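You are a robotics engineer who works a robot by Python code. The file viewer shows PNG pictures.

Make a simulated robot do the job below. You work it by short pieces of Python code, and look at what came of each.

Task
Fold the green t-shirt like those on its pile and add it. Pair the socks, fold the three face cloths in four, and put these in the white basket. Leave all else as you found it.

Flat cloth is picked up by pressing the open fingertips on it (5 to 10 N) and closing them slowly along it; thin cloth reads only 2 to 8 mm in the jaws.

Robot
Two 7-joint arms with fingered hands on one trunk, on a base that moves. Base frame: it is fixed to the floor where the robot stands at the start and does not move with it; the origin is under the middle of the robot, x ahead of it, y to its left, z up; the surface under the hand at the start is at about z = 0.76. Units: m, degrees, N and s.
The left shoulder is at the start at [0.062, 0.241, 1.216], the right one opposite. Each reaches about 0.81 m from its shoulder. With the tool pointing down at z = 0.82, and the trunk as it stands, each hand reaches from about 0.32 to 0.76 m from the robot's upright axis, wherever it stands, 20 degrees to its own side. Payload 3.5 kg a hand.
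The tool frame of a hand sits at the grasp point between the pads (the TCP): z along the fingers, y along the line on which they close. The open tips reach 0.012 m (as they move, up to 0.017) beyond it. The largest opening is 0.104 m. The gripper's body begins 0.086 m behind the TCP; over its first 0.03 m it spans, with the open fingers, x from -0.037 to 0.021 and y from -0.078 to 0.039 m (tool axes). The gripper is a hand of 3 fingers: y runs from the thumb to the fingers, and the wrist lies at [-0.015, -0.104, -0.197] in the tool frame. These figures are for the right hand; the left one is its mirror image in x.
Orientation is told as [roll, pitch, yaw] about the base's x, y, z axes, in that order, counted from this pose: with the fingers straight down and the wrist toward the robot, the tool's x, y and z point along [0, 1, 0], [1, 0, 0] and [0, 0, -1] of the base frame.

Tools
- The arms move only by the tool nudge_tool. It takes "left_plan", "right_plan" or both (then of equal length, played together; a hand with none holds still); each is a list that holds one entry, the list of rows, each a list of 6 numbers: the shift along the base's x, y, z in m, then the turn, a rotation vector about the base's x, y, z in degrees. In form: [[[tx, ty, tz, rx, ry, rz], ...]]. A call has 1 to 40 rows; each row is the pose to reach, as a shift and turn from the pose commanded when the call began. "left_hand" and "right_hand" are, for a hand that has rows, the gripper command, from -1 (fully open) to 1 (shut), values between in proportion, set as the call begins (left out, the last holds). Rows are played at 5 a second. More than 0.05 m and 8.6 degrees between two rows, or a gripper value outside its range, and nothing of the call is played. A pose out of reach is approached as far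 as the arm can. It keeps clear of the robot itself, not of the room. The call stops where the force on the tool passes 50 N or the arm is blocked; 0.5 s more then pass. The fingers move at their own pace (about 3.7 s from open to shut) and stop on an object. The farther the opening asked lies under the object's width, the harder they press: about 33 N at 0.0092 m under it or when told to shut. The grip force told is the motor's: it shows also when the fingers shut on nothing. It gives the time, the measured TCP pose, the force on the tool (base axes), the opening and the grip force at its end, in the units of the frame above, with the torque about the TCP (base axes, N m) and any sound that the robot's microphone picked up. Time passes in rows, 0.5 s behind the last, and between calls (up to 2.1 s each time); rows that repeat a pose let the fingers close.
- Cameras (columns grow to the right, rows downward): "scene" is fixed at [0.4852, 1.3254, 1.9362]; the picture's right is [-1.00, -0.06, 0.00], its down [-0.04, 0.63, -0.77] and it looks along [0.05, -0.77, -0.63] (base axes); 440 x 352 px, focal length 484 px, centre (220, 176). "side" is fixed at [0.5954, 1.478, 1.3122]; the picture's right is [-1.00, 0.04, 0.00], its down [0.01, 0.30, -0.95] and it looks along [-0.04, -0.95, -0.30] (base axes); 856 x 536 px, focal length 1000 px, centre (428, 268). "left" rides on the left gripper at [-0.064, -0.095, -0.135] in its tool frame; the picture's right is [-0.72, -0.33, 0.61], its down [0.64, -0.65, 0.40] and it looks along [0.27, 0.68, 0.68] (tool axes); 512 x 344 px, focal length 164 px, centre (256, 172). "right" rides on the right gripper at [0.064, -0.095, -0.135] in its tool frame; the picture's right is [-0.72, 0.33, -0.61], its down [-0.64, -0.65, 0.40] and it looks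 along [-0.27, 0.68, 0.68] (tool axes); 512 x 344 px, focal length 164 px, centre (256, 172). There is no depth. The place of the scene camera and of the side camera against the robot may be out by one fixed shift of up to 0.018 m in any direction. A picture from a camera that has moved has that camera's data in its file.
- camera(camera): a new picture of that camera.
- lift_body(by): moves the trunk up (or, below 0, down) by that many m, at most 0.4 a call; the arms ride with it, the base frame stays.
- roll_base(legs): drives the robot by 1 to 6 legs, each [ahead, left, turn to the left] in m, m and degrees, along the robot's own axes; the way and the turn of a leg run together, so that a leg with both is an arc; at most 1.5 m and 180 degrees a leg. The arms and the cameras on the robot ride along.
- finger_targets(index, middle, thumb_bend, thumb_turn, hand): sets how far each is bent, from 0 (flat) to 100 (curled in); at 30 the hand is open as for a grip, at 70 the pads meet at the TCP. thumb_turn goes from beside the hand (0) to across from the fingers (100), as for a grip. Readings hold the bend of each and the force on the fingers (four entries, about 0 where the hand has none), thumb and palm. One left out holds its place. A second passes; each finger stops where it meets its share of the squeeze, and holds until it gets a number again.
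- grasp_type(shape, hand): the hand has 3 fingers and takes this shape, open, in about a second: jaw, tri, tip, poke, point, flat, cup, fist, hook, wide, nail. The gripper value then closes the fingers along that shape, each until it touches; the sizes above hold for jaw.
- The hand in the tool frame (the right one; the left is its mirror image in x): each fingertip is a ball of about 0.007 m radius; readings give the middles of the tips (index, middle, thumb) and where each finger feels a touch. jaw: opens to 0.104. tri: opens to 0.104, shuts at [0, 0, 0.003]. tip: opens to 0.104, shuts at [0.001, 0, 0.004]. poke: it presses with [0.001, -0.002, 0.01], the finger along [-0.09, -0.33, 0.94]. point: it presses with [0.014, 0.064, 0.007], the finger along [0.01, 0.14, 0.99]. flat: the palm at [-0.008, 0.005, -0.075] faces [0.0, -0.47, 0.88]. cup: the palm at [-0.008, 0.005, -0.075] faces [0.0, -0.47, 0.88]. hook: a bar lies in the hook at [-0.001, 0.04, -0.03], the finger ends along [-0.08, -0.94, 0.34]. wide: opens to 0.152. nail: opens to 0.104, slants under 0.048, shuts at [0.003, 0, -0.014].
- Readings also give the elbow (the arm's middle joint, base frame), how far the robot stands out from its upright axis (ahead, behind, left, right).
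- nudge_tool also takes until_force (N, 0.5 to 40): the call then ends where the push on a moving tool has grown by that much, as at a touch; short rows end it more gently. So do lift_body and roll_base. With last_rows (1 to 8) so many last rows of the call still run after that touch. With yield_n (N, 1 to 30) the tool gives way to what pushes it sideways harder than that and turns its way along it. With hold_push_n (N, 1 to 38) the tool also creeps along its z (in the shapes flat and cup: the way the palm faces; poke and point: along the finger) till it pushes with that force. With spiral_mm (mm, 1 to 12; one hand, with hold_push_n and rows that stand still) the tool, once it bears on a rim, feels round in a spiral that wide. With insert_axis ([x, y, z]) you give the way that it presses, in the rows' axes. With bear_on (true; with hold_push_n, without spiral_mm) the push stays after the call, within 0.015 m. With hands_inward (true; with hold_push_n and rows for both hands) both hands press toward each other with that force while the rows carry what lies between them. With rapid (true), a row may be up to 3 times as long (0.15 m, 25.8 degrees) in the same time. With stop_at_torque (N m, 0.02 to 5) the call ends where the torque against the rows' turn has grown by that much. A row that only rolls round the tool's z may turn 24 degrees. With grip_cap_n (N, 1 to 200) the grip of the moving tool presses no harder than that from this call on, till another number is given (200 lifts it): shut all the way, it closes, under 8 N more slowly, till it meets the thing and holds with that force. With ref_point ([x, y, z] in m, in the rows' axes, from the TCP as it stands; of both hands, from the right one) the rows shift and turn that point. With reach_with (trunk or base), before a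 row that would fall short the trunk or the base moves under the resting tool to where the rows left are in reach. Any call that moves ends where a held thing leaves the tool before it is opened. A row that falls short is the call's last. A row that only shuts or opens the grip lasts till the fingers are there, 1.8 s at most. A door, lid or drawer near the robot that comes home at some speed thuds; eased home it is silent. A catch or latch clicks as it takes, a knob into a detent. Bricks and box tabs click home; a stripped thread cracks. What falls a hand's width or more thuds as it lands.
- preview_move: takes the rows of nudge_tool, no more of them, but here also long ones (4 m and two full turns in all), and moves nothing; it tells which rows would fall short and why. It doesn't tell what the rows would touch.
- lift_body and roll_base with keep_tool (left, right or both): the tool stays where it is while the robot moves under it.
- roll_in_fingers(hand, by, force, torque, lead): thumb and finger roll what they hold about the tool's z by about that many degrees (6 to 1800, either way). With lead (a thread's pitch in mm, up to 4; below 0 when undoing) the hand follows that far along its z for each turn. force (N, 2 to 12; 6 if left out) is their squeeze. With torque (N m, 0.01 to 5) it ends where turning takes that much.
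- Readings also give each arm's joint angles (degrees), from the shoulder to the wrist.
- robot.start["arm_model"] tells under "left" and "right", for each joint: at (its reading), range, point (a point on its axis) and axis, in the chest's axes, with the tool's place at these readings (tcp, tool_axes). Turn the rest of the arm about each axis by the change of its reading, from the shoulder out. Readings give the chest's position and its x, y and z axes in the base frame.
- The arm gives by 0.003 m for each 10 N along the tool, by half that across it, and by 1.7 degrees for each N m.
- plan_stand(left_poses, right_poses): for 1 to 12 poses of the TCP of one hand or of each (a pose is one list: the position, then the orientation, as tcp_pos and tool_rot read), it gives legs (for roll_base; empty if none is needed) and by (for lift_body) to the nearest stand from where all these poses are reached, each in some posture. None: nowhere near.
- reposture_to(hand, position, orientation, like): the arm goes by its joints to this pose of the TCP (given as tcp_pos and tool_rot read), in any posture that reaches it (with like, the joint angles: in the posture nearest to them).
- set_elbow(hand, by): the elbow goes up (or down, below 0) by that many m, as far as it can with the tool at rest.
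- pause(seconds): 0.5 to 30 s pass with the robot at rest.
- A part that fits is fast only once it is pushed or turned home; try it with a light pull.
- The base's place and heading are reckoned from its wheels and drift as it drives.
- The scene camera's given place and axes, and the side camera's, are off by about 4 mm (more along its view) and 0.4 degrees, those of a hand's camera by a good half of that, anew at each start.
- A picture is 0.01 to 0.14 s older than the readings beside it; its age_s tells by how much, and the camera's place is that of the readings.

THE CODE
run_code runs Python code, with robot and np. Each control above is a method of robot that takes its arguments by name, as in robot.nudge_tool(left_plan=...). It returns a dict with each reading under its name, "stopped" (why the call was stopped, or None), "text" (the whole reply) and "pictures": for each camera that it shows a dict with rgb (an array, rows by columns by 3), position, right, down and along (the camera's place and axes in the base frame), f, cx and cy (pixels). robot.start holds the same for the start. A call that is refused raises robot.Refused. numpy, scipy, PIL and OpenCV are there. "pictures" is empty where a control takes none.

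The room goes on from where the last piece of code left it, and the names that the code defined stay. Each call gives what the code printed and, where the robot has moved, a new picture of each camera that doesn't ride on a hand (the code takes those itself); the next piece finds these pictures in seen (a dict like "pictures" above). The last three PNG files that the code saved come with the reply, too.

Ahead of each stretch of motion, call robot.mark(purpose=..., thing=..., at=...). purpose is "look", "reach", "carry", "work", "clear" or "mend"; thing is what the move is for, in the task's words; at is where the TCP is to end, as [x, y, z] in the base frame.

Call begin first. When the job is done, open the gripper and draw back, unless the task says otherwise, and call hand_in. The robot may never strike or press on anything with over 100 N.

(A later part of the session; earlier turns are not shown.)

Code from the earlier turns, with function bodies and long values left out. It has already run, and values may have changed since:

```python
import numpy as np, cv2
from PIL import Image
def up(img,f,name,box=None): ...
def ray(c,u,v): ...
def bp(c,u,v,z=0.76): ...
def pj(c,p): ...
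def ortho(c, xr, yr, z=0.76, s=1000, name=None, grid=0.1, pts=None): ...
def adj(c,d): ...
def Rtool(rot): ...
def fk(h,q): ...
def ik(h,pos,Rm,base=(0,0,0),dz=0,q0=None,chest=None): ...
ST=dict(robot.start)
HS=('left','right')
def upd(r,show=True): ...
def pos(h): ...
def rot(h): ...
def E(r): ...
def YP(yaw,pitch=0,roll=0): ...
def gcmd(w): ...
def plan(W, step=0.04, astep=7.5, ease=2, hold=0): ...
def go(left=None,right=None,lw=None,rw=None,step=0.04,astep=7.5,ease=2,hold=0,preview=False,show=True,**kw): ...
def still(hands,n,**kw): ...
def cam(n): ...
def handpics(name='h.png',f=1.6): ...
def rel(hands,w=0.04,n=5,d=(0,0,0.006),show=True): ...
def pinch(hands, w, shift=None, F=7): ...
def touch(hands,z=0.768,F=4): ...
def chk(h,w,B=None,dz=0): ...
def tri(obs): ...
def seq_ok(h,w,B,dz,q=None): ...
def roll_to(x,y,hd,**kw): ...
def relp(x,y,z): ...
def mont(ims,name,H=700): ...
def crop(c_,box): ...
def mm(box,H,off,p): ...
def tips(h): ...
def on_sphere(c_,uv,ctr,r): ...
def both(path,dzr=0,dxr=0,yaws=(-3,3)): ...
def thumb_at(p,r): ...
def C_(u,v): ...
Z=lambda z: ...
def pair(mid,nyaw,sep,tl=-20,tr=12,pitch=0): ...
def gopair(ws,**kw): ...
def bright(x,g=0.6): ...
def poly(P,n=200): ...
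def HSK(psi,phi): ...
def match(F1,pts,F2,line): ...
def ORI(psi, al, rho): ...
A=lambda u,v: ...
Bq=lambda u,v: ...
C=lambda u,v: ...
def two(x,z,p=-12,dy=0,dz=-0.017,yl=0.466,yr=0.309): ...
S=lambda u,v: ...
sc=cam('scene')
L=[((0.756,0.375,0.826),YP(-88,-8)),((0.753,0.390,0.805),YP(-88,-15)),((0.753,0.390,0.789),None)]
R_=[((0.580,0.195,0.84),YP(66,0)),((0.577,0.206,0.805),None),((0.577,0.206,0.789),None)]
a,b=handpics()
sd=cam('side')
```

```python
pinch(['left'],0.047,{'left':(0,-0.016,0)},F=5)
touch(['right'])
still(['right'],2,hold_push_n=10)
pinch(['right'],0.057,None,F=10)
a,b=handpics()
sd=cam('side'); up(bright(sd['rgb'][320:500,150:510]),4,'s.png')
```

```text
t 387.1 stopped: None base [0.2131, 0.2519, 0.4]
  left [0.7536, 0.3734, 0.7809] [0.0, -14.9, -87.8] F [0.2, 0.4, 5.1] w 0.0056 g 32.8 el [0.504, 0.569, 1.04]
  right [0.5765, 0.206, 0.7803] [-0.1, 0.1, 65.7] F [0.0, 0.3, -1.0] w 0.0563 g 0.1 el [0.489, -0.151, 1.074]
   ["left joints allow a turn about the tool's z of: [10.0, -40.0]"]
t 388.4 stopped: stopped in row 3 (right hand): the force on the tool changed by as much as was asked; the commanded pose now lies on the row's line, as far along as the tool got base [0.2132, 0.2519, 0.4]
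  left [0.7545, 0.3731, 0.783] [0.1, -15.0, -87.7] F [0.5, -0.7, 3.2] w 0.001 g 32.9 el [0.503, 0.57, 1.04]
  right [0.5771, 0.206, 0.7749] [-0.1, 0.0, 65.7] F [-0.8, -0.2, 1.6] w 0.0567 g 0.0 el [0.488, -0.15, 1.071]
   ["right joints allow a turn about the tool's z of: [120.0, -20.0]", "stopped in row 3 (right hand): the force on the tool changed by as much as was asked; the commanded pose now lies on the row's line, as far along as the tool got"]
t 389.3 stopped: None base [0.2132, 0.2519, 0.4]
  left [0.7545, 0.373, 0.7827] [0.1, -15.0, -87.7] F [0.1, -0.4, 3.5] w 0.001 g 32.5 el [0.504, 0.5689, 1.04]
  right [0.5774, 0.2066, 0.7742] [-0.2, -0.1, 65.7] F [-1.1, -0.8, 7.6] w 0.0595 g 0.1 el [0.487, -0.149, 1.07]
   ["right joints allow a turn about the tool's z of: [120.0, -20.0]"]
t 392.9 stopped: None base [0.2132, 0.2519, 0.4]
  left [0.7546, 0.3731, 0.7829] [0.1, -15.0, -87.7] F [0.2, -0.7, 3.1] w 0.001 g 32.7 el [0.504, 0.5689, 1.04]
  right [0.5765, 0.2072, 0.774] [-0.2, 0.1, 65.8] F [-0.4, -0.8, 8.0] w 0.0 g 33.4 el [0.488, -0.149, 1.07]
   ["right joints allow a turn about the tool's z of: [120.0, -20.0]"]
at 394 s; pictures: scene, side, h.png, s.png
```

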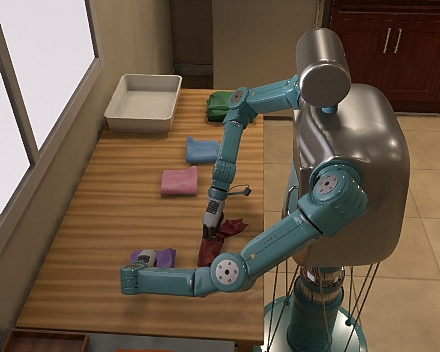

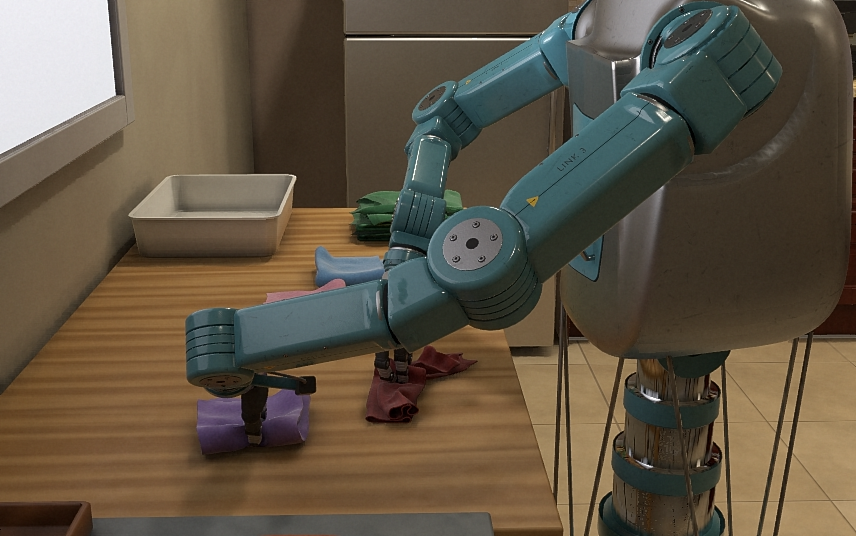

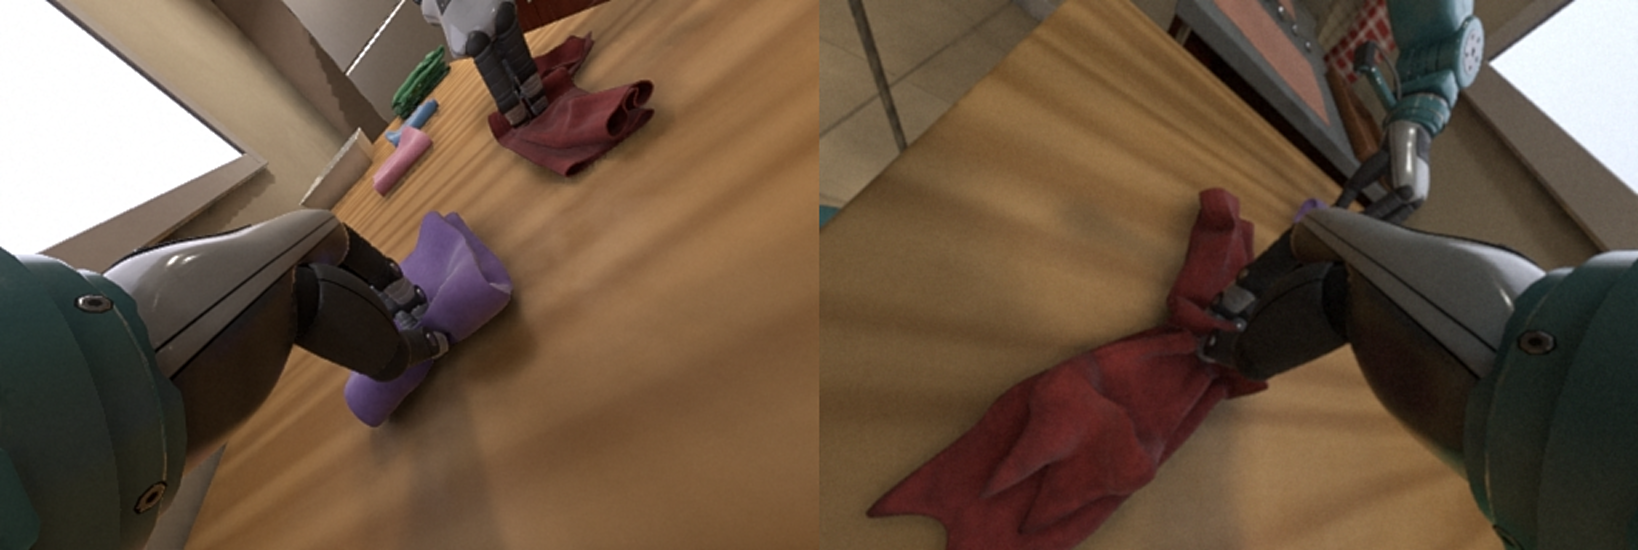

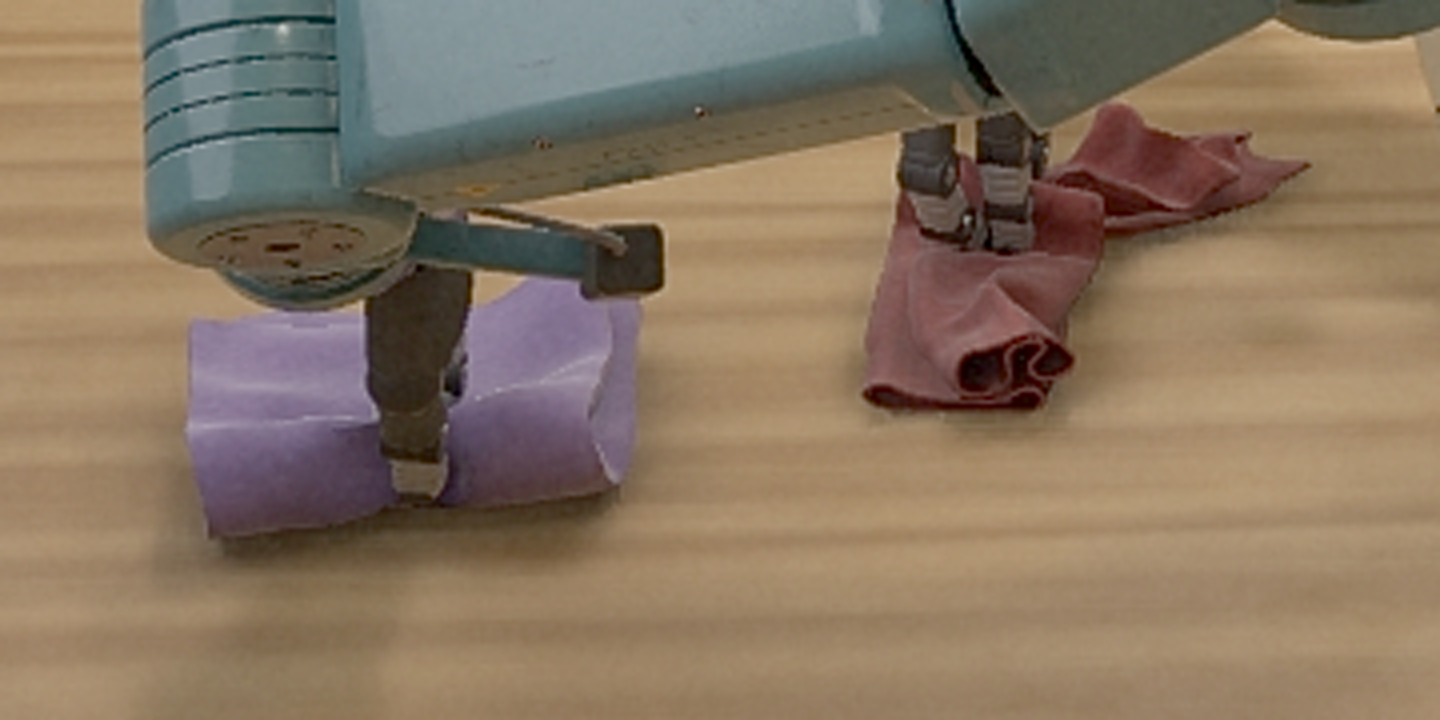

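```python
robot.mark(purpose='carry',thing='purple face cloth and socks',at=[0.80,0.33,1.02])
L=[((0.755,0.365,0.83),YP(-88,-17)),((0.758,0.335,0.92),YP(-80,-20)),((0.80,0.325,1.02),YP(-20,-25))]
R_=[((0.577,0.207,0.83),YP(66,0)),((0.58,0.205,0.93),YP(62,-3)),((0.78,0.09,1.02),YP(10,-20))]
go(left=L,right=R_,step=0.028,astep=6,preview=True)
go(left=L,right=R_,step=0.028,astep=6,ease=3)
a,b=handpics()
sd=cam('side'); sc=cam('scene')
up(bright(sd['rgb'][160:420,120:340]),4,'s.png')
```

```text
18 rows every row is in reach
left fingertips at the last pose, as now bent (base frame): [[0.804, 0.316, 1.017], [0.808, 0.329, 1.017], [0.787, 0.327, 1.009]]
right fingertips at the last pose, as now bent (base frame): [[0.782, 0.095, 1.012], [0.786, 0.079, 1.012], [0.768, 0.086, 1.008]]
t 398.0 stopped: None base [0.2132, 0.2519, 0.4]
  left [0.7997, 0.3254, 1.0184] [0.0, -25.3, -20.1] F [0.5, 0.1, -1.1] w 0.0 g 33.0 el [0.489, 0.615, 1.048]
  right [0.7803, 0.0886, 1.0151] [0.2, -19.9, 10.1] F [-2.2, -1.3, 1.0] w 0.0 g 32.8 el [0.485, -0.2, 1.15]
   ["left joints allow a turn about the tool's z of: [200.0, -100.0]", "right joints allow a turn about the tool's z of: [120.0, -210.0]"]
at 399 s; pictures: scene, side, h.png, s.png
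```

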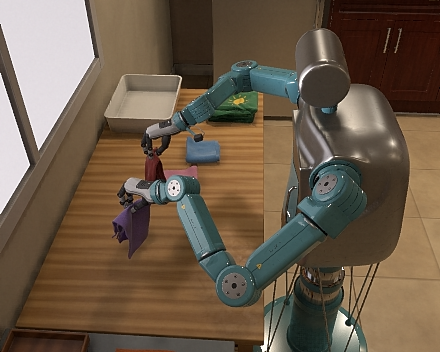

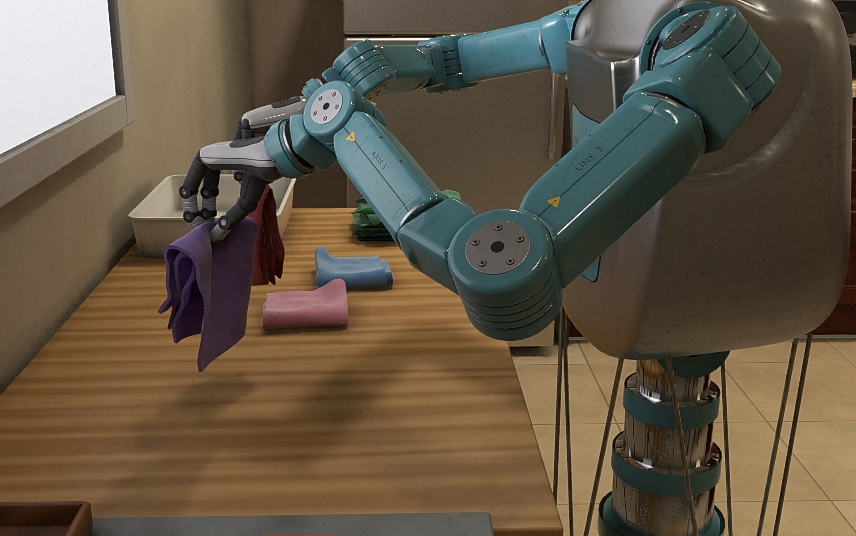

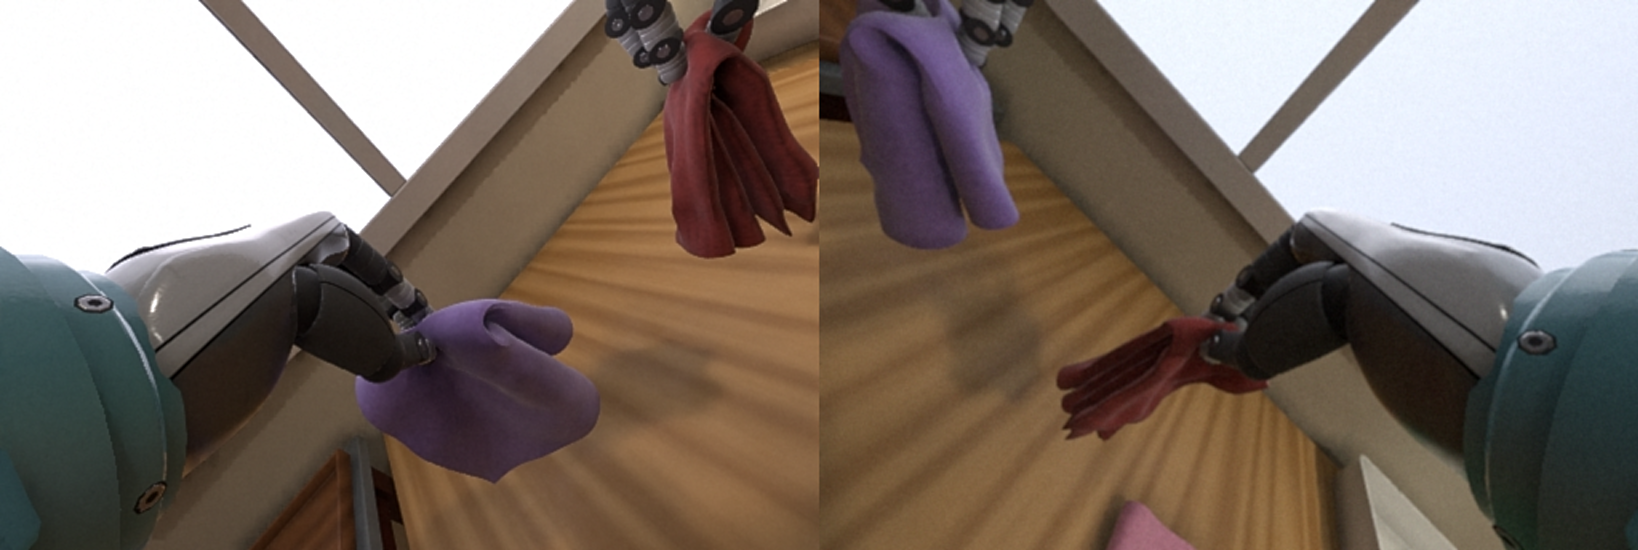

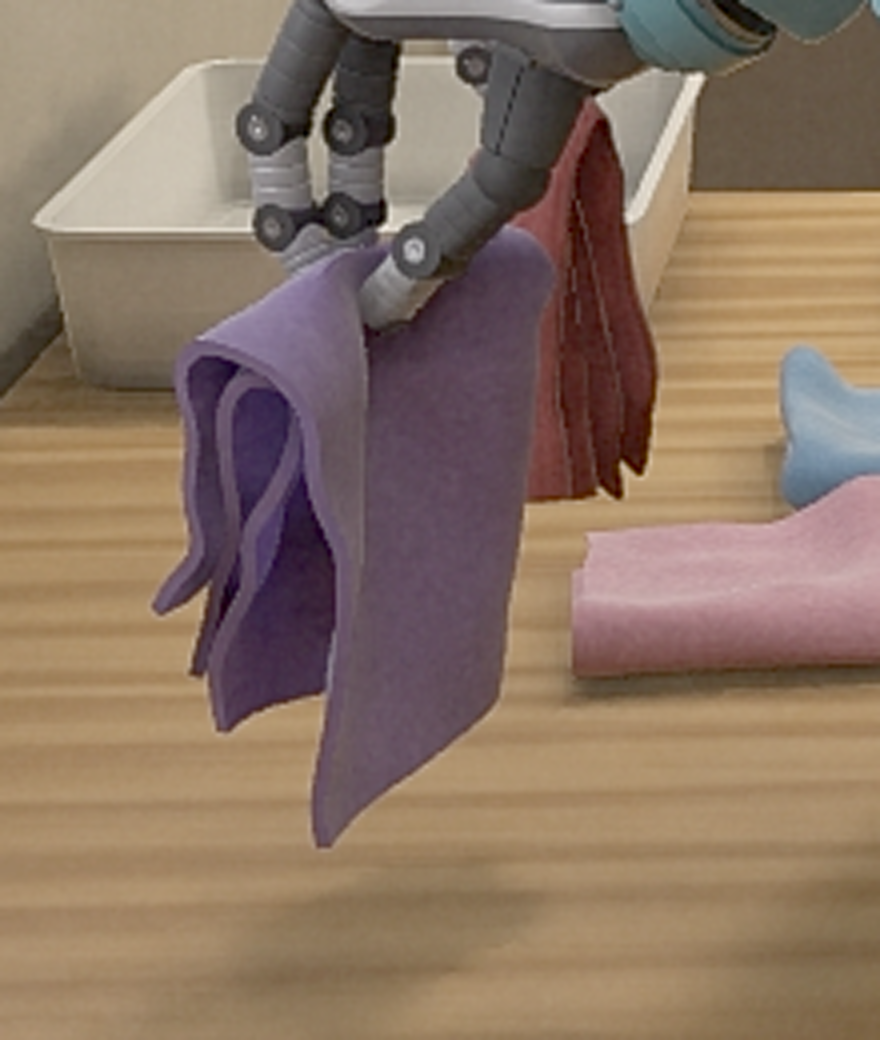

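```python
print('fridge',bp(sc,215,118,0),bp(sc,315,118,0))
LP=[((0.985,-0.485,0.92),YP(-5,-25)),((0.94,-0.485,0.84),YP(-5,-20)),((0.90,-0.485,0.792),YP(-5,-8))]
RP=[((0.99,-0.705,0.92),YP(0,-25)),((0.94,-0.705,0.84),YP(0,-20)),((0.89,-0.705,0.785),YP(0,-5))]
fmt=lambda W:[list(p)+list(r.as_euler('xyz',degrees=True)) for p,r in W]
print(robot.plan_stand(left_poses=fmt(LP),right_poses=fmt(RP))['text'])
for B2,dz in (((0.22,-0.53,0),0),((0.22,-0.53,0),-0.08),((0.22,-0.53,-7),-0.06),((0.21,-0.51,-15),0)):
    print(B2,dz); chk('left',LP,B2,dz); chk('right',RP,B2,dz)
print(ST['stands out'],ST.get('chest position'),[k for k in ST if 'chest' in k])
```

```text
fridge [ 0.71250381 -1.72900639  0.        ] [-2.82294111e-02 -1.76729859e+00 -2.22044605e-16]
legs: [[0.075, -0.6, 0.0], [0.0, 0.0, -15.0]]
by: -0.1
(0.22, -0.53, 0) 0
left [ 0.985 -0.485  0.92 ] [ -0. -25.  -5.] [ 71.  -5. -55.  30.   3. -32.  50.] 0.0 [ 0.56 -0.34  1.1 ]
left [ 0.94  -0.485  0.84 ] [ -0. -20.  -5.] [ 62.  -2. -56.  37.  -1. -35.  54.] 0.0 [ 0.54 -0.33  1.06]
left [ 0.9   -0.485  0.792] [ 0. -8. -5.] [ 61.  -4. -55.  34.  11. -40.  43.] 0.0 [ 0.53 -0.33  1.05]
right [ 0.99  -0.705  0.92 ] [  0. -25.   0.] [ 76.  17. -80.  46.  19. -33.  64.] 0.0 [ 0.56 -0.83  1.11]
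right [ 0.94  -0.705  0.84 ] [  0. -20.   0.] [ 68.  20. -80.  54.  13. -35.  70.] 0.0 [ 0.54 -0.85  1.08]
right [ 0.89  -0.705  0.785] [ 0. -5.  0.] [ 67.  19. -82.  52.  33. -40.  55.] 0.0 [ 0.54 -0.84  1.07]
(0.22, -0.53, 0) -0.08
left [ 0.985 -0.485  0.92 ] [ -0. -25.  -5.] [ 74.  -0. -53.  45.  10. -46.  43.] 0.0 [ 0.57 -0.31  1.04]
left [ 0.94  -0.485  0.84 ] [ -0. -20.  -5.] [ 65.   3. -54.  55.   7. -49.  48.] 0.0 [ 0.55 -0.29  0.99]
left [ 0.9   -0.485  0.792] [ 0. -8. -5.] [ 63.   3. -54.  55.  15. -57.  42.] 0.0 [ 0.54 -0.3   0.98]
right [ 0.99  -0.705  0.92 ] [  0. -25.   0.] [ 83.  21. -78.  57.  27. -42.  57.] 0.0 [ 0.57 -0.85  1.07]
right [ 0.94  -0.705  0.84 ] [  0. -20.   0.] [ 75.  26. -79.  67.  22. -45.  64.] 0.0 [ 0.55 -0.88  1.03]
right [ 0.89  -0.705  0.785] [ 0. -5.  0.] [ 73.  26. -80.  67.  37. -52.  55.] 0.0 [ 0.54 -0.88  1.03]
(0.22, -0.53, -7) -0.06
left [ 0.985 -0.485  0.92 ] [ -0. -25.  -5.] [ 67.  12. -50.  60.   7. -51.  47.] 0.0 [ 0.58 -0.29  1.02]
left [ 0.94  -0.485  0.84 ] [ -0. -20.  -5.] [ 58.  14. -51.  66.   4. -53.  51.] 0.0 [ 0.56 -0.28  0.98]
left [ 0.9   -0.485  0.792] [ 0. -8. -5.] [ 56.  13. -51.  65.  13. -59.  46.] 0.0 [ 0.55 -0.28  0.98]
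right [ 0.99  -0.705  0.92 ] [  0. -25.   0.] [ 83.   4. -79.  34.  32. -31.  49.] 0.0 [ 0.55 -0.8   1.09]
right [ 0.94  -0.705  0.84 ] [  0. -20.   0.] [ 75.  11. -80.  50.  23. -37.  59.] 0.0 [ 0.53 -0.84  1.05]
right [ 0.89  -0.705  0.785] [ 0. -5.  0.] [ 73.  11. -80.  50.  39. -45.  47.] 0.0 [ 0.52 -0.84  1.04]
(0.21, -0.51, -15) 0
left [ 0.985 -0.485  0.92 ] [ -0. -25.  -5.] [ 60.  19. -48.  61.   0. -48.  55.] 0.0 [ 0.59 -0.28  1.06]
left [ 0.94  -0.485  0.84 ] [ -0. -20.  -5.] [ 52.  19. -49.  63.  -3. -48.  59.] 0.0 [ 0.56 -0.27  1.02]
left [ 0.9   -0.485  0.792] [ 0. -8. -5.] [ 51.  18. -50.  62.   8. -53.  52.] 0.0 [ 0.56 -0.28  1.02]
right [ 0.99  -0.705  0.92 ] [  0. -25.   0.] [ 80. -12. -89.  11.  38. -13.  48.] 40.7 [ 0.5  -0.74  1.13]
right [ 0.94  -0.705  0.84 ] [  0. -20.   0.] [ 73. -12. -92.  11.  38. -13.  49.] 26.6 [ 0.49 -0.74  1.1 ]
right [ 0.89  -0.705  0.785] [ 0. -5.  0.] [ 72. -12. -97.  11.  66. -22.  26.] 25.6 [ 0.48 -0.74  1.09]
[0.62, 0.24, 0.44, 0.52] [0.2535, 0.248, 1.2196] ['chest position', 'chest axes']
at 399 s; pictures: scene, side
```

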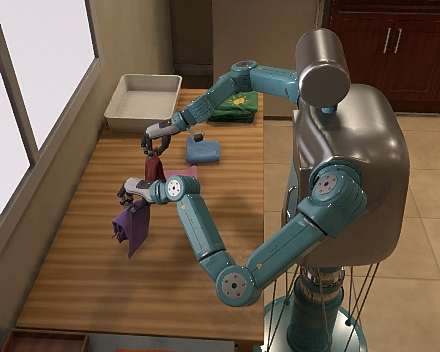

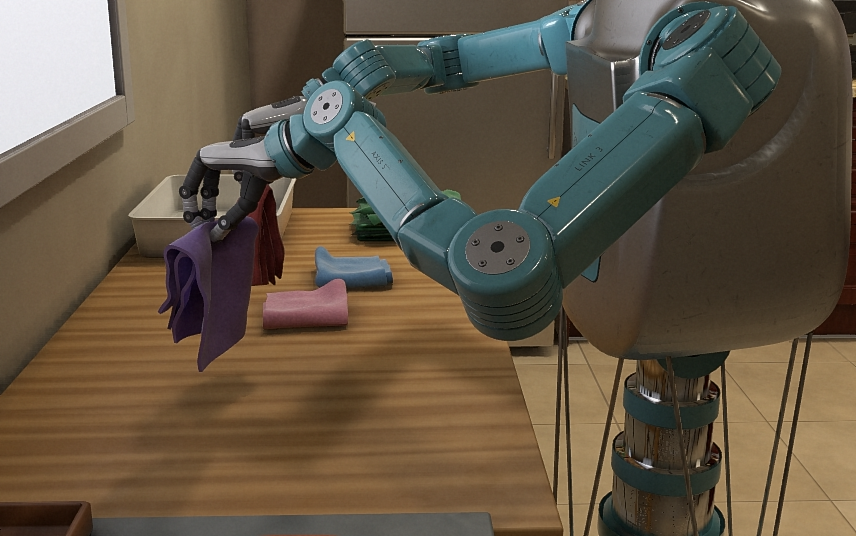

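```python
robot.mark(purpose='carry',thing='purple face cloth and socks',at=[0.795,-0.46,1.02])
roll_to(0.208,-0.53,0)
a,b=handpics()
```

```text
t 418.4 stopped: None base [0.2051, -0.5188, -0.3]
  left [0.7937, -0.4489, 1.0187] [0.0, -25.3, -20.9] F [1.2, 1.1, -0.8] w 0.0 g 32.8 el [0.487, -0.1549, 1.048]
  right [0.7711, -0.6851, 1.0153] [0.2, -19.9, 9.5] F [-2.0, -1.1, 1.3] w 0.0 g 32.7 el [0.472, -0.97, 1.15]
at 418 s; pictures: scene, side, h.png
```

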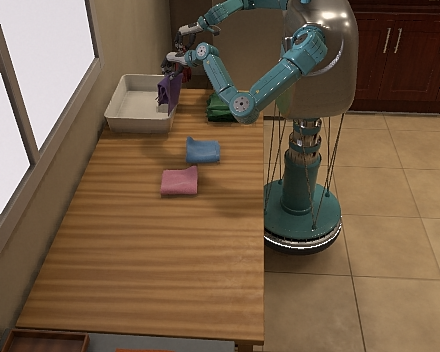

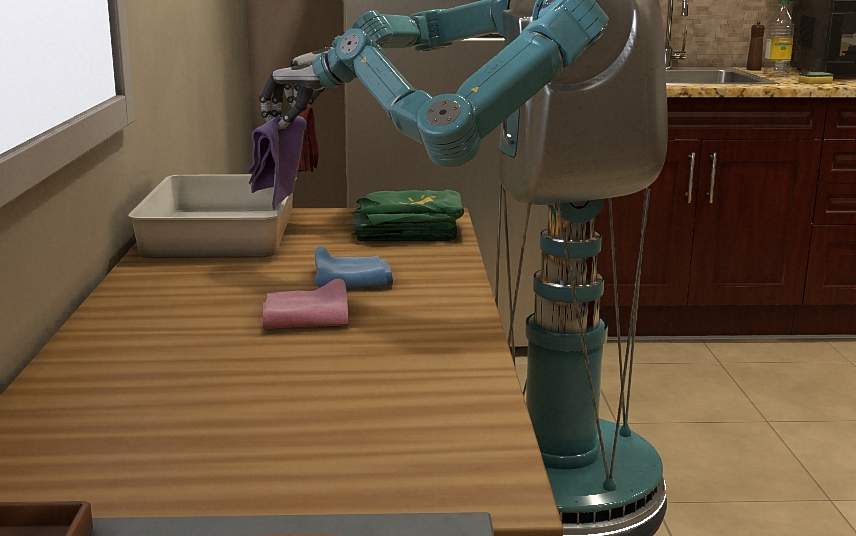

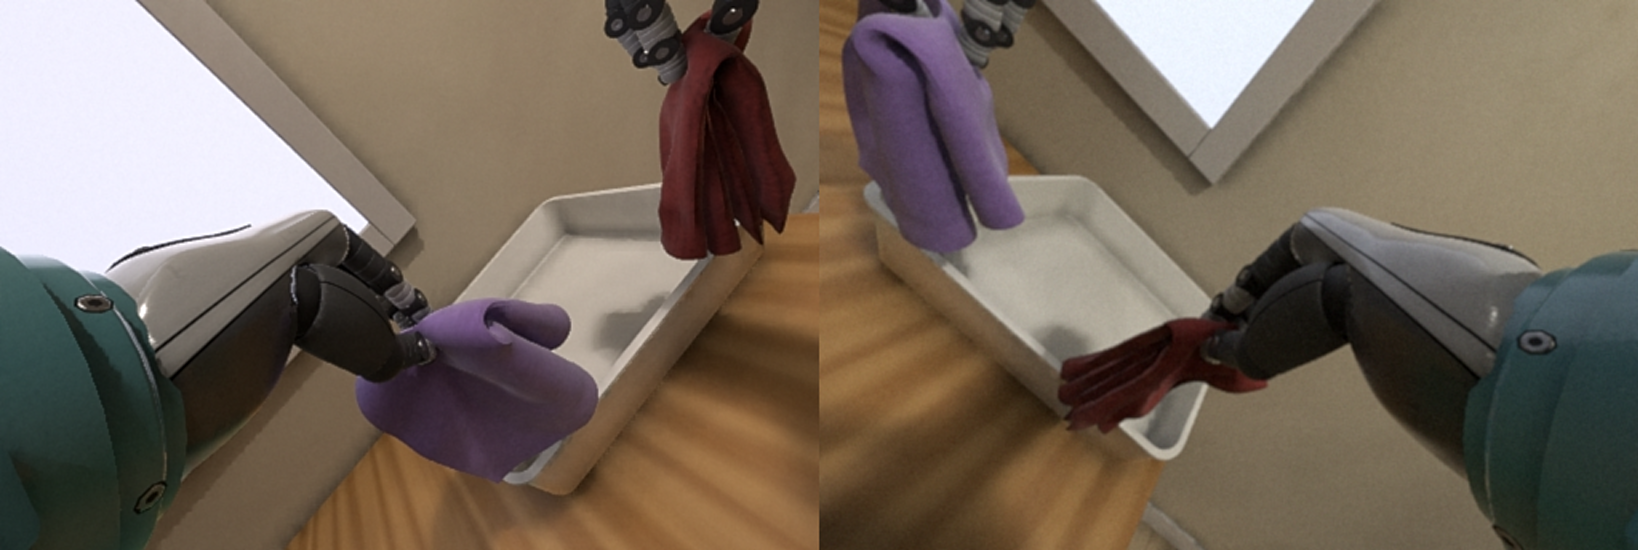

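```python
ortho(a,(0.74,1.14),(-0.84,-0.32),z=0.845,s=1500,name='o1.png',grid=0.05)
ortho(b,(0.74,1.14),(-0.84,-0.32),z=0.845,s=1500,name='o2.png',grid=0.05)
Image.fromarray(np.concatenate([np.array(Image.open('o1.png')),np.array(Image.open('o2.png'))],1)).save('o.png')
ortho(a,(0.74,1.14),(-0.84,-0.32),z=0.766,s=1500,name='o1.png',grid=0.05)
ortho(b,(0.74,1.14),(-0.84,-0.32),z=0.766,s=1500,name='o2.png',grid=0.05)
Image.fromarray(np.concatenate([np.array(Image.open('o1.png')),np.array(Image.open('o2.png'))],1)).save('a.png')
sd=cam('side'); up(bright(sd['rgb'][60:270,110:370]),5,'s.png')
```

```text
at 421 s; pictures: o2.png, a.png, s.png
```

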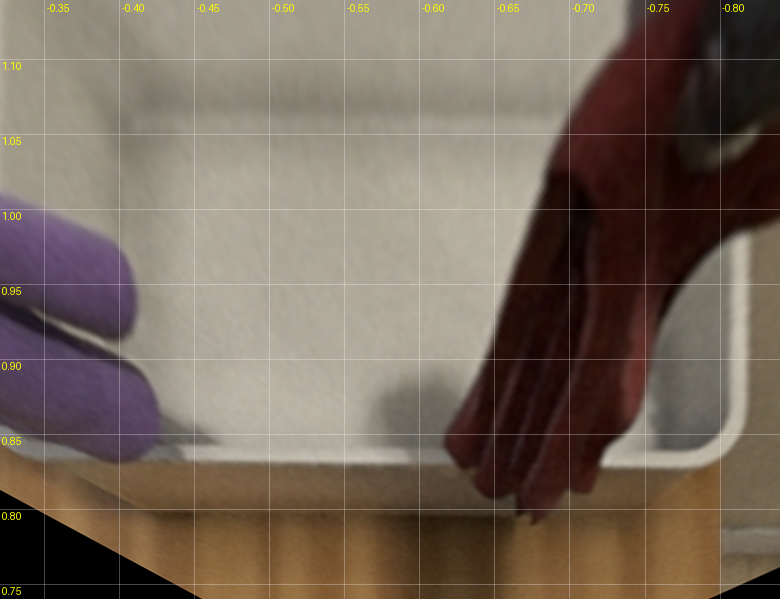

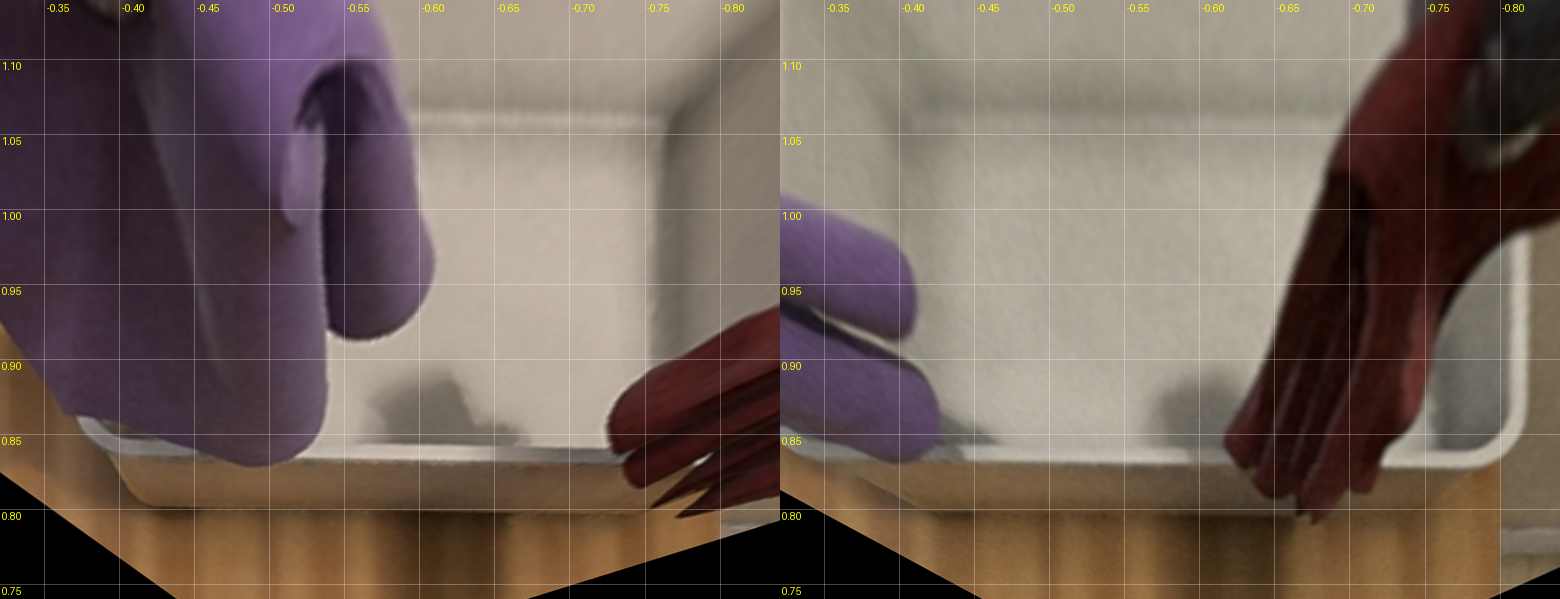

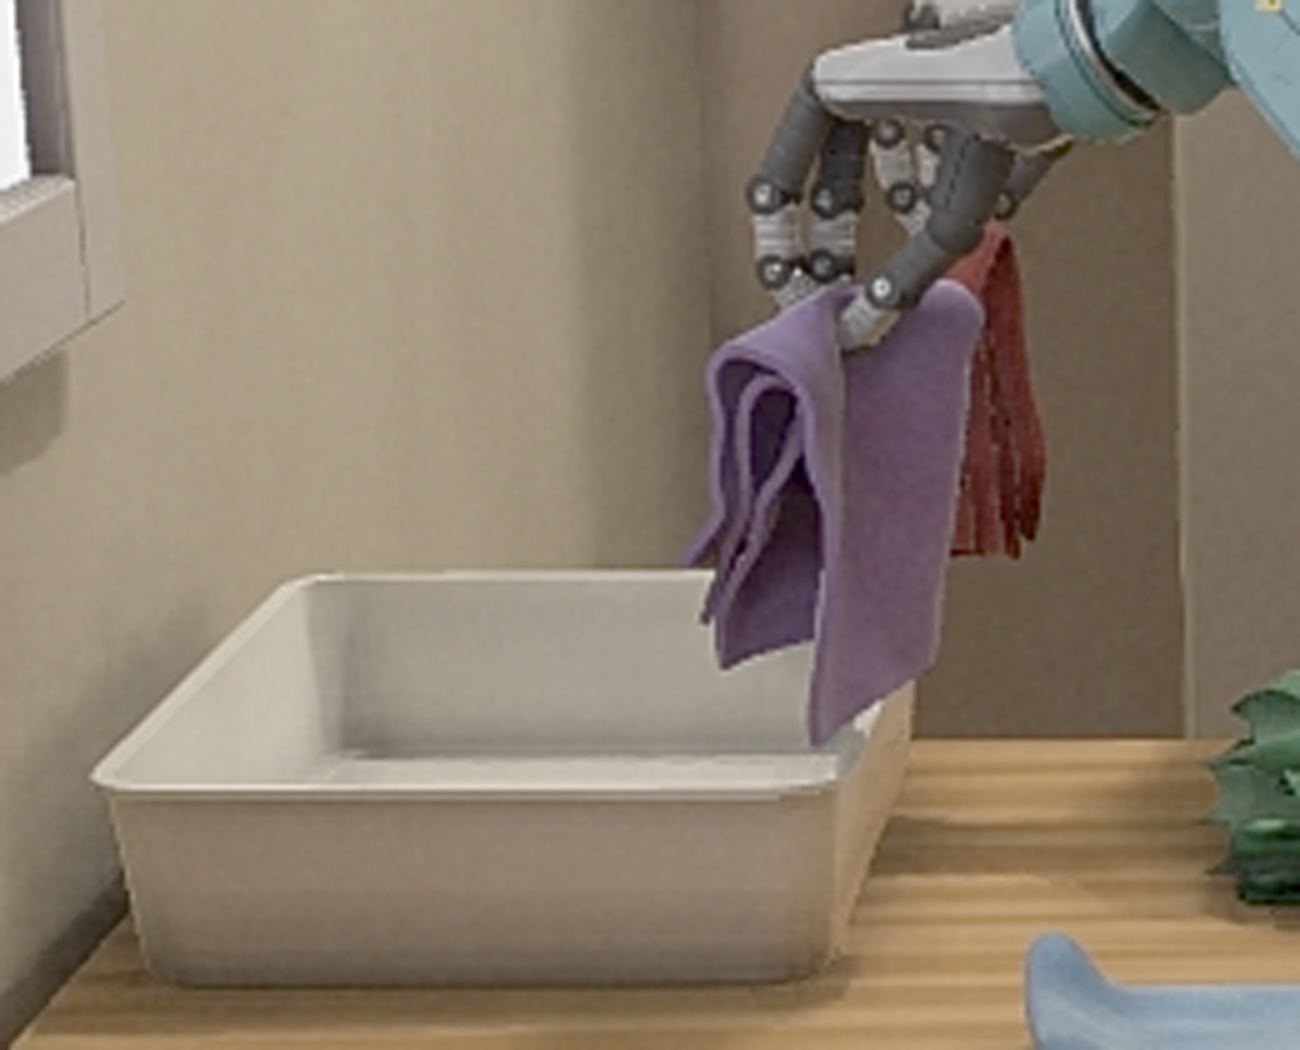

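```python
a=cam('left'); b=cam('right')
up(bright(a['rgb'][170:320,210:400]),5,'a.png')
up(bright(b['rgb'][0:170,0:150]),5,'b.png')
A=lambda u,v:(a,(u/1.6,v/1.6)); Bq=lambda u,v:(b,((u-819.2)/1.6,v/1.6)); S=lambda u,v:(sd,(110+u/5,60+v/5))
print('low corner',tri([A(497,483),S(818,745)]))
print('near-half closed corner',tri([A(598,400),Bq(945,247),S(932,662)]))
print('far-half closed corner',tri([A(570,325),Bq(1005,228)]))
print('sock cuff',tri([A(680,257),Bq(1062,378)]),tri([A(760,243),Bq(1068,437)]))
Image.open('o.png').save('o.png')
print(tri([S(835,785),A(520,483)]), tri([S(95,780),Bq(1090,178)]), tri([S(300,580),A(548,198)]))
```

```text
low corner (array([ 0.8046, -0.3886,  0.8609]), [np.float64(3.4), np.float64(1.9)])
near-half closed corner (array([ 0.7748, -0.4933,  0.874 ]), [np.float64(4.2), np.float64(6.4), np.float64(1.9)])
far-half closed corner (array([ 0.7844, -0.5225,  0.9316]), [np.float64(2.2), np.float64(2.1)])
sock cuff (array([ 0.7729, -0.6331,  0.8797]), [np.float64(10.2), np.float64(8.7)]) (array([ 0.7503, -0.6712,  0.8589]), [np.float64(8.4), np.float64(6.6)])
(array([ 0.8008, -0.4009,  0.8426]), [np.float64(1.5), np.float64(2.7)]) (array([ 1.0801, -0.395 ,  0.8481]), [np.float64(1.5), np.float64(1.0)]) (array([ 1.0839, -0.7961,  0.84  ]), [np.float64(1.3), np.float64(0.9)])
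at 421 s; pictures: a.png, b.png, o.png
```

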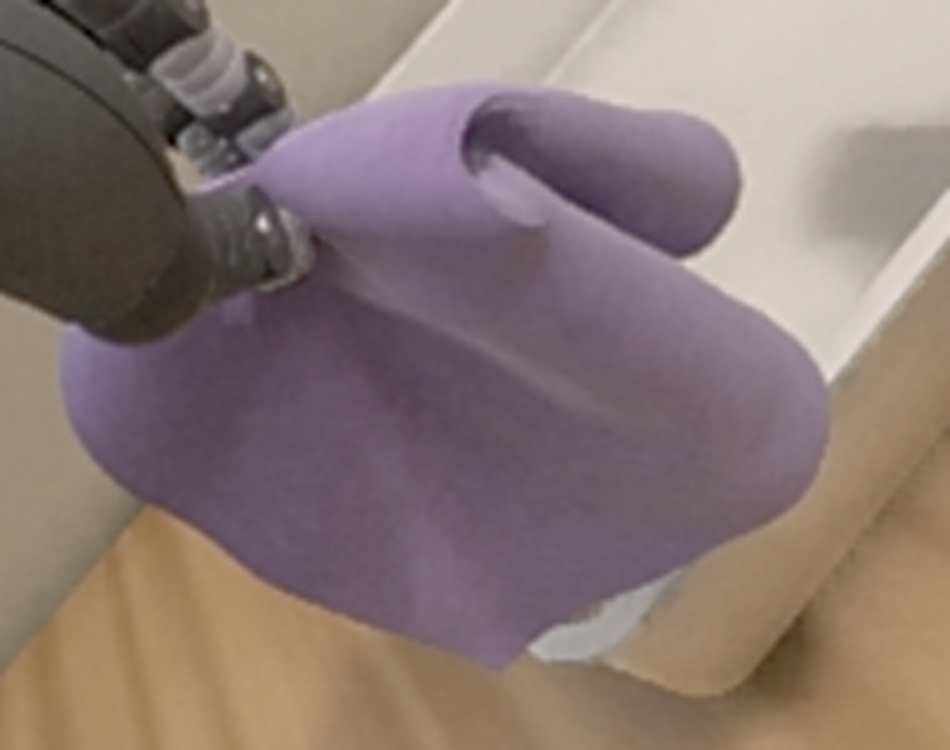

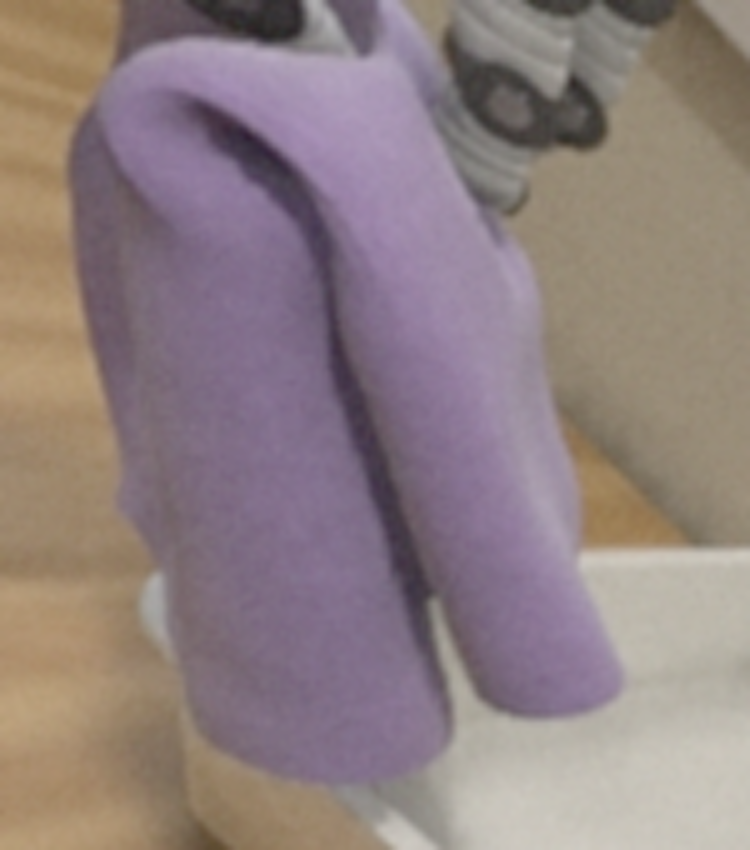

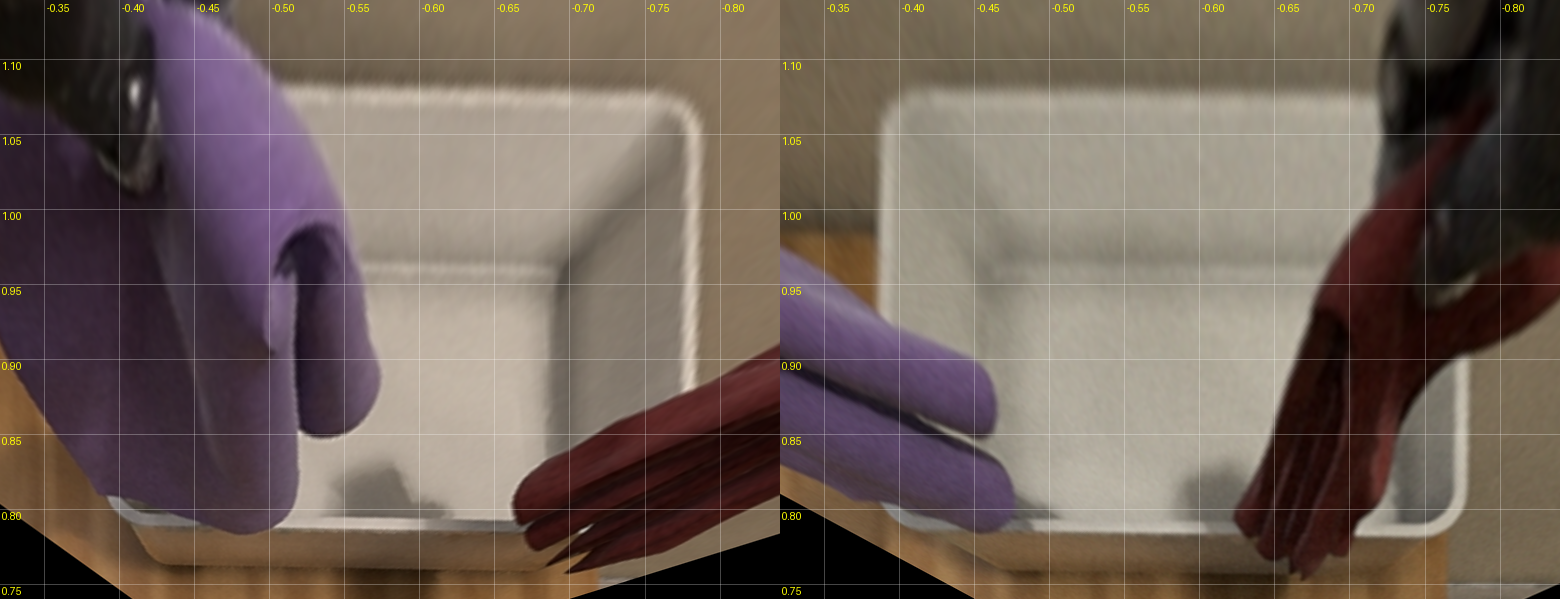

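```python
robot.mark(purpose='carry',thing='purple face cloth and socks',at=[0.98,-0.488,0.94])
L=[((0.88,-0.475,1.025),YP(-12,-27)),((0.985,-0.488,1.02),YP(-5,-30))]
R_=[((0.87,-0.695,1.025),YP(3,-24)),((0.995,-0.703,1.02),YP(-5,-28))]
go(left=L,right=R_,step=0.025,ease=3,preview=True)
go(left=L,right=R_,step=0.025,ease=3)
upd(robot.lift_body(by=-0.08))
print(ST['chest position'],ST['chest axes'])
a,b=handpics()
```

```text
12 rows every row is in reach
left fingertips at the last pose, as now bent (base frame): [[0.989, -0.494, 1.018], [0.995, -0.479, 1.02], [0.975, -0.48, 1.01]]
right fingertips at the last pose, as now bent (base frame): [[0.996, -0.696, 1.017], [0.999, -0.714, 1.017], [0.984, -0.705, 1.011]]
t 424.3 stopped: None base [0.2051, -0.5188, -0.3]
  left [0.9844, -0.4877, 1.0204] [-0.3, -30.0, -5.1] F [1.2, 0.0, -1.0] w 0.0 g 33.2 el [0.555, -0.316, 1.127]
  right [0.9946, -0.7028, 1.0206] [-0.2, -27.9, -4.8] F [-2.6, -1.2, 1.8] w 0.0 g 33.3 el [0.556, -0.819, 1.158]
   ["left joints allow a turn about the tool's z of: [20.0, -20.0]", "right joints allow a turn about the tool's z of: [40.0, -20.0]"]
t 425.9 stopped: None base [0.2051, -0.5189, -0.3]
  left [0.9842, -0.4877, 0.9417] [-0.2, -30.1, -5.1] F [0.5, 0.4, -0.7] w 0.0 g 33.2 el [0.554, -0.3351, 0.993]
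  right [0.9939, -0.7026, 0.9421] [0.0, -28.2, -4.8] F [-2.4, -1.5, 1.6] w 0.0 g 33.1 el [0.556, -0.802, 0.998]
[0.2709, -0.519, 1.1397] [[0.9825, -0.007, -0.186], [0.0071, 1.0, 0.0], [0.186, -0.0013, 0.9826]]
at 426 s; pictures: scene, side, h.png
```

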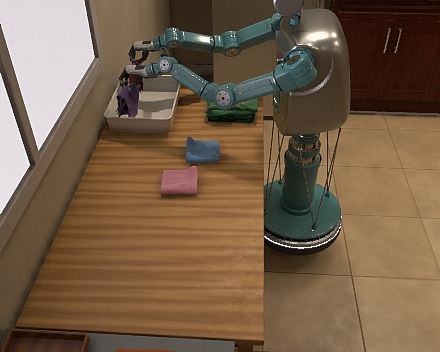

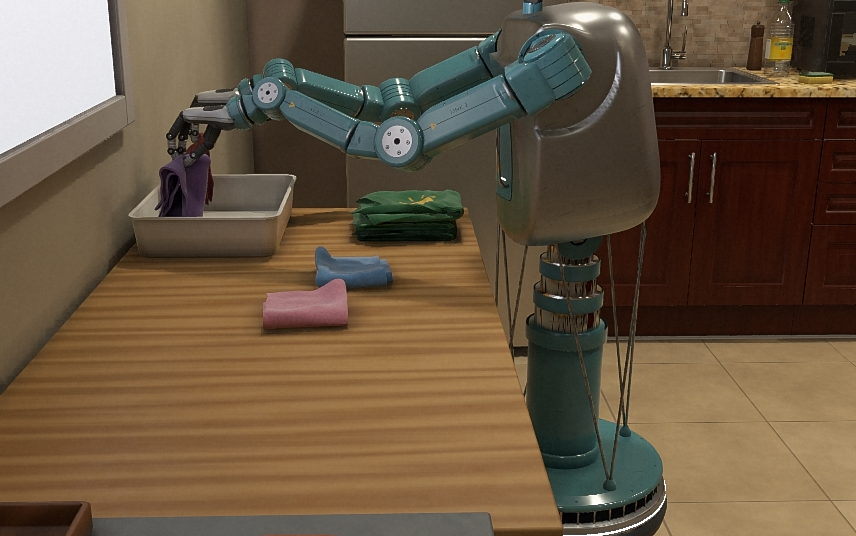

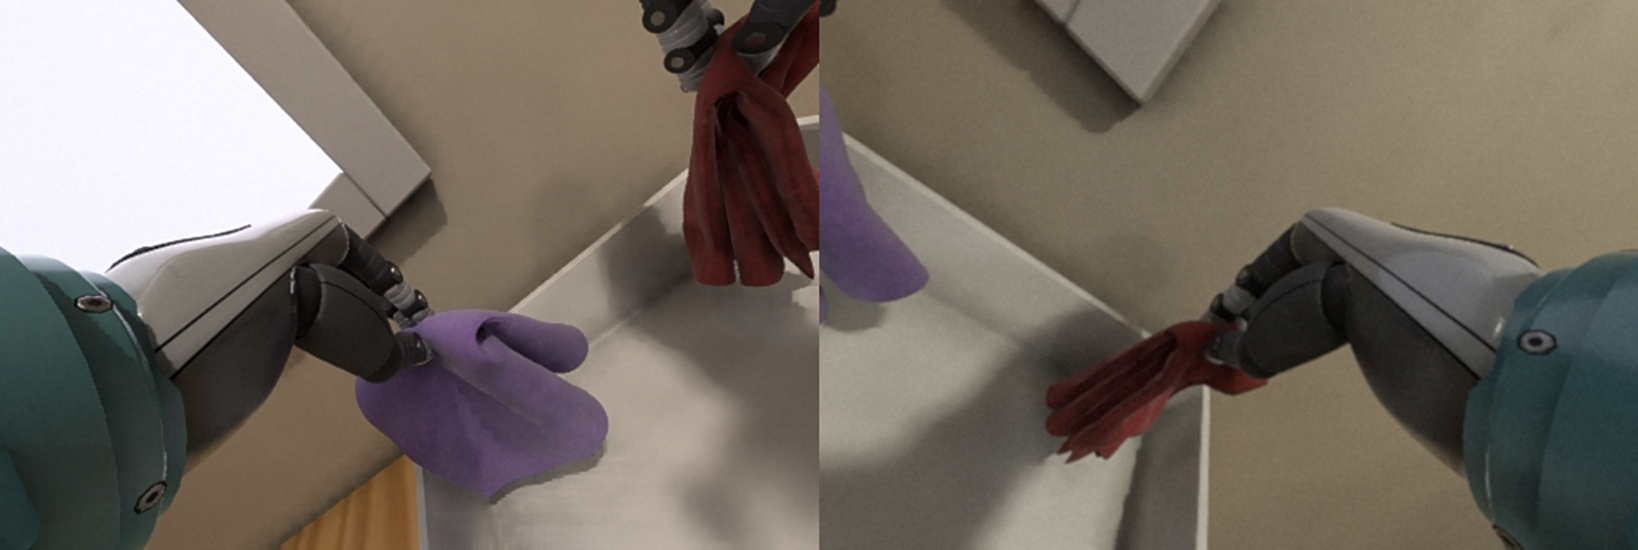

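```python
print(tri([A(712,285),Bq(1050,395)]),tri([A(812,278),Bq(1068,462)]))
robot.mark(purpose='carry',thing='purple face cloth and socks',at=[0.885,-0.488,0.822])
L=[((0.972,-0.488,0.925),YP(-5,-30)),((0.943,-0.488,0.907),YP(-5,-28)),((0.918,-0.488,0.885),YP(-5,-25)),((0.898,-0.488,0.856),YP(-5,-21)),((0.885,-0.488,0.822),YP(-5,-16))]
R_=[((0.995,-0.703,0.905),YP(-5,-28)),((0.962,-0.703,0.88),YP(-5,-26)),((0.93,-0.703,0.856),YP(-5,-22)),((0.902,-0.703,0.826),YP(-5,-16)),((0.882,-0.703,0.797),YP(-5,-10))]
go(left=L,right=R_,step=0.016,preview=True)
go(left=L,right=R_,step=0.016)
a,b=handpics()
sd=cam('side'); sc=cam('scene')
I1=cv2.resize(sd['rgb'][130:270,110:320],None,fx=4.5,fy=4.5,interpolation=cv2.INTER_CUBIC); I2=cv2.resize(sc['rgb'][65:135,100:195],None,fx=9,fy=9,interpolation=cv2.INTER_CUBIC)
Image.fromarray(bright(np.concatenate([I1,I2],1),0.8)).save('s.png')
```

```text
(array([ 0.9949, -0.652 ,  0.8146]), [np.float64(0.1), np.float64(0.1)]) (array([ 0.9753, -0.6903,  0.7919]), [np.float64(4.9), np.float64(3.0)])
14 rows every row is in reach
left fingertips at the last pose, as now bent (base frame): [[0.888, -0.494, 0.817], [0.896, -0.48, 0.818], [0.875, -0.479, 0.815]]
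right fingertips at the last pose, as now bent (base frame): [[0.883, -0.697, 0.792], [0.887, -0.714, 0.791], [0.87, -0.708, 0.79]]
t 429.2 stopped: None base [0.2051, -0.5189, -0.3]
  left [0.8856, -0.4878, 0.8203] [0.0, -15.9, -4.7] F [0.6, -0.4, -0.1] w 0.0 g 32.5 el [0.513, -0.295, 0.928]
  right [0.8828, -0.7026, 0.7949] [-0.1, -9.8, -5.2] F [-0.9, -0.3, 1.2] w 0.0 g 33.0 el [0.498, -0.826, 0.926]
   ["left joints allow a turn about the tool's z of: [80.0, -60.0]", "right joints allow a turn about the tool's z of: [80.0, -80.0]"]
at 430 s; pictures: scene, side, h.png, s.png
```

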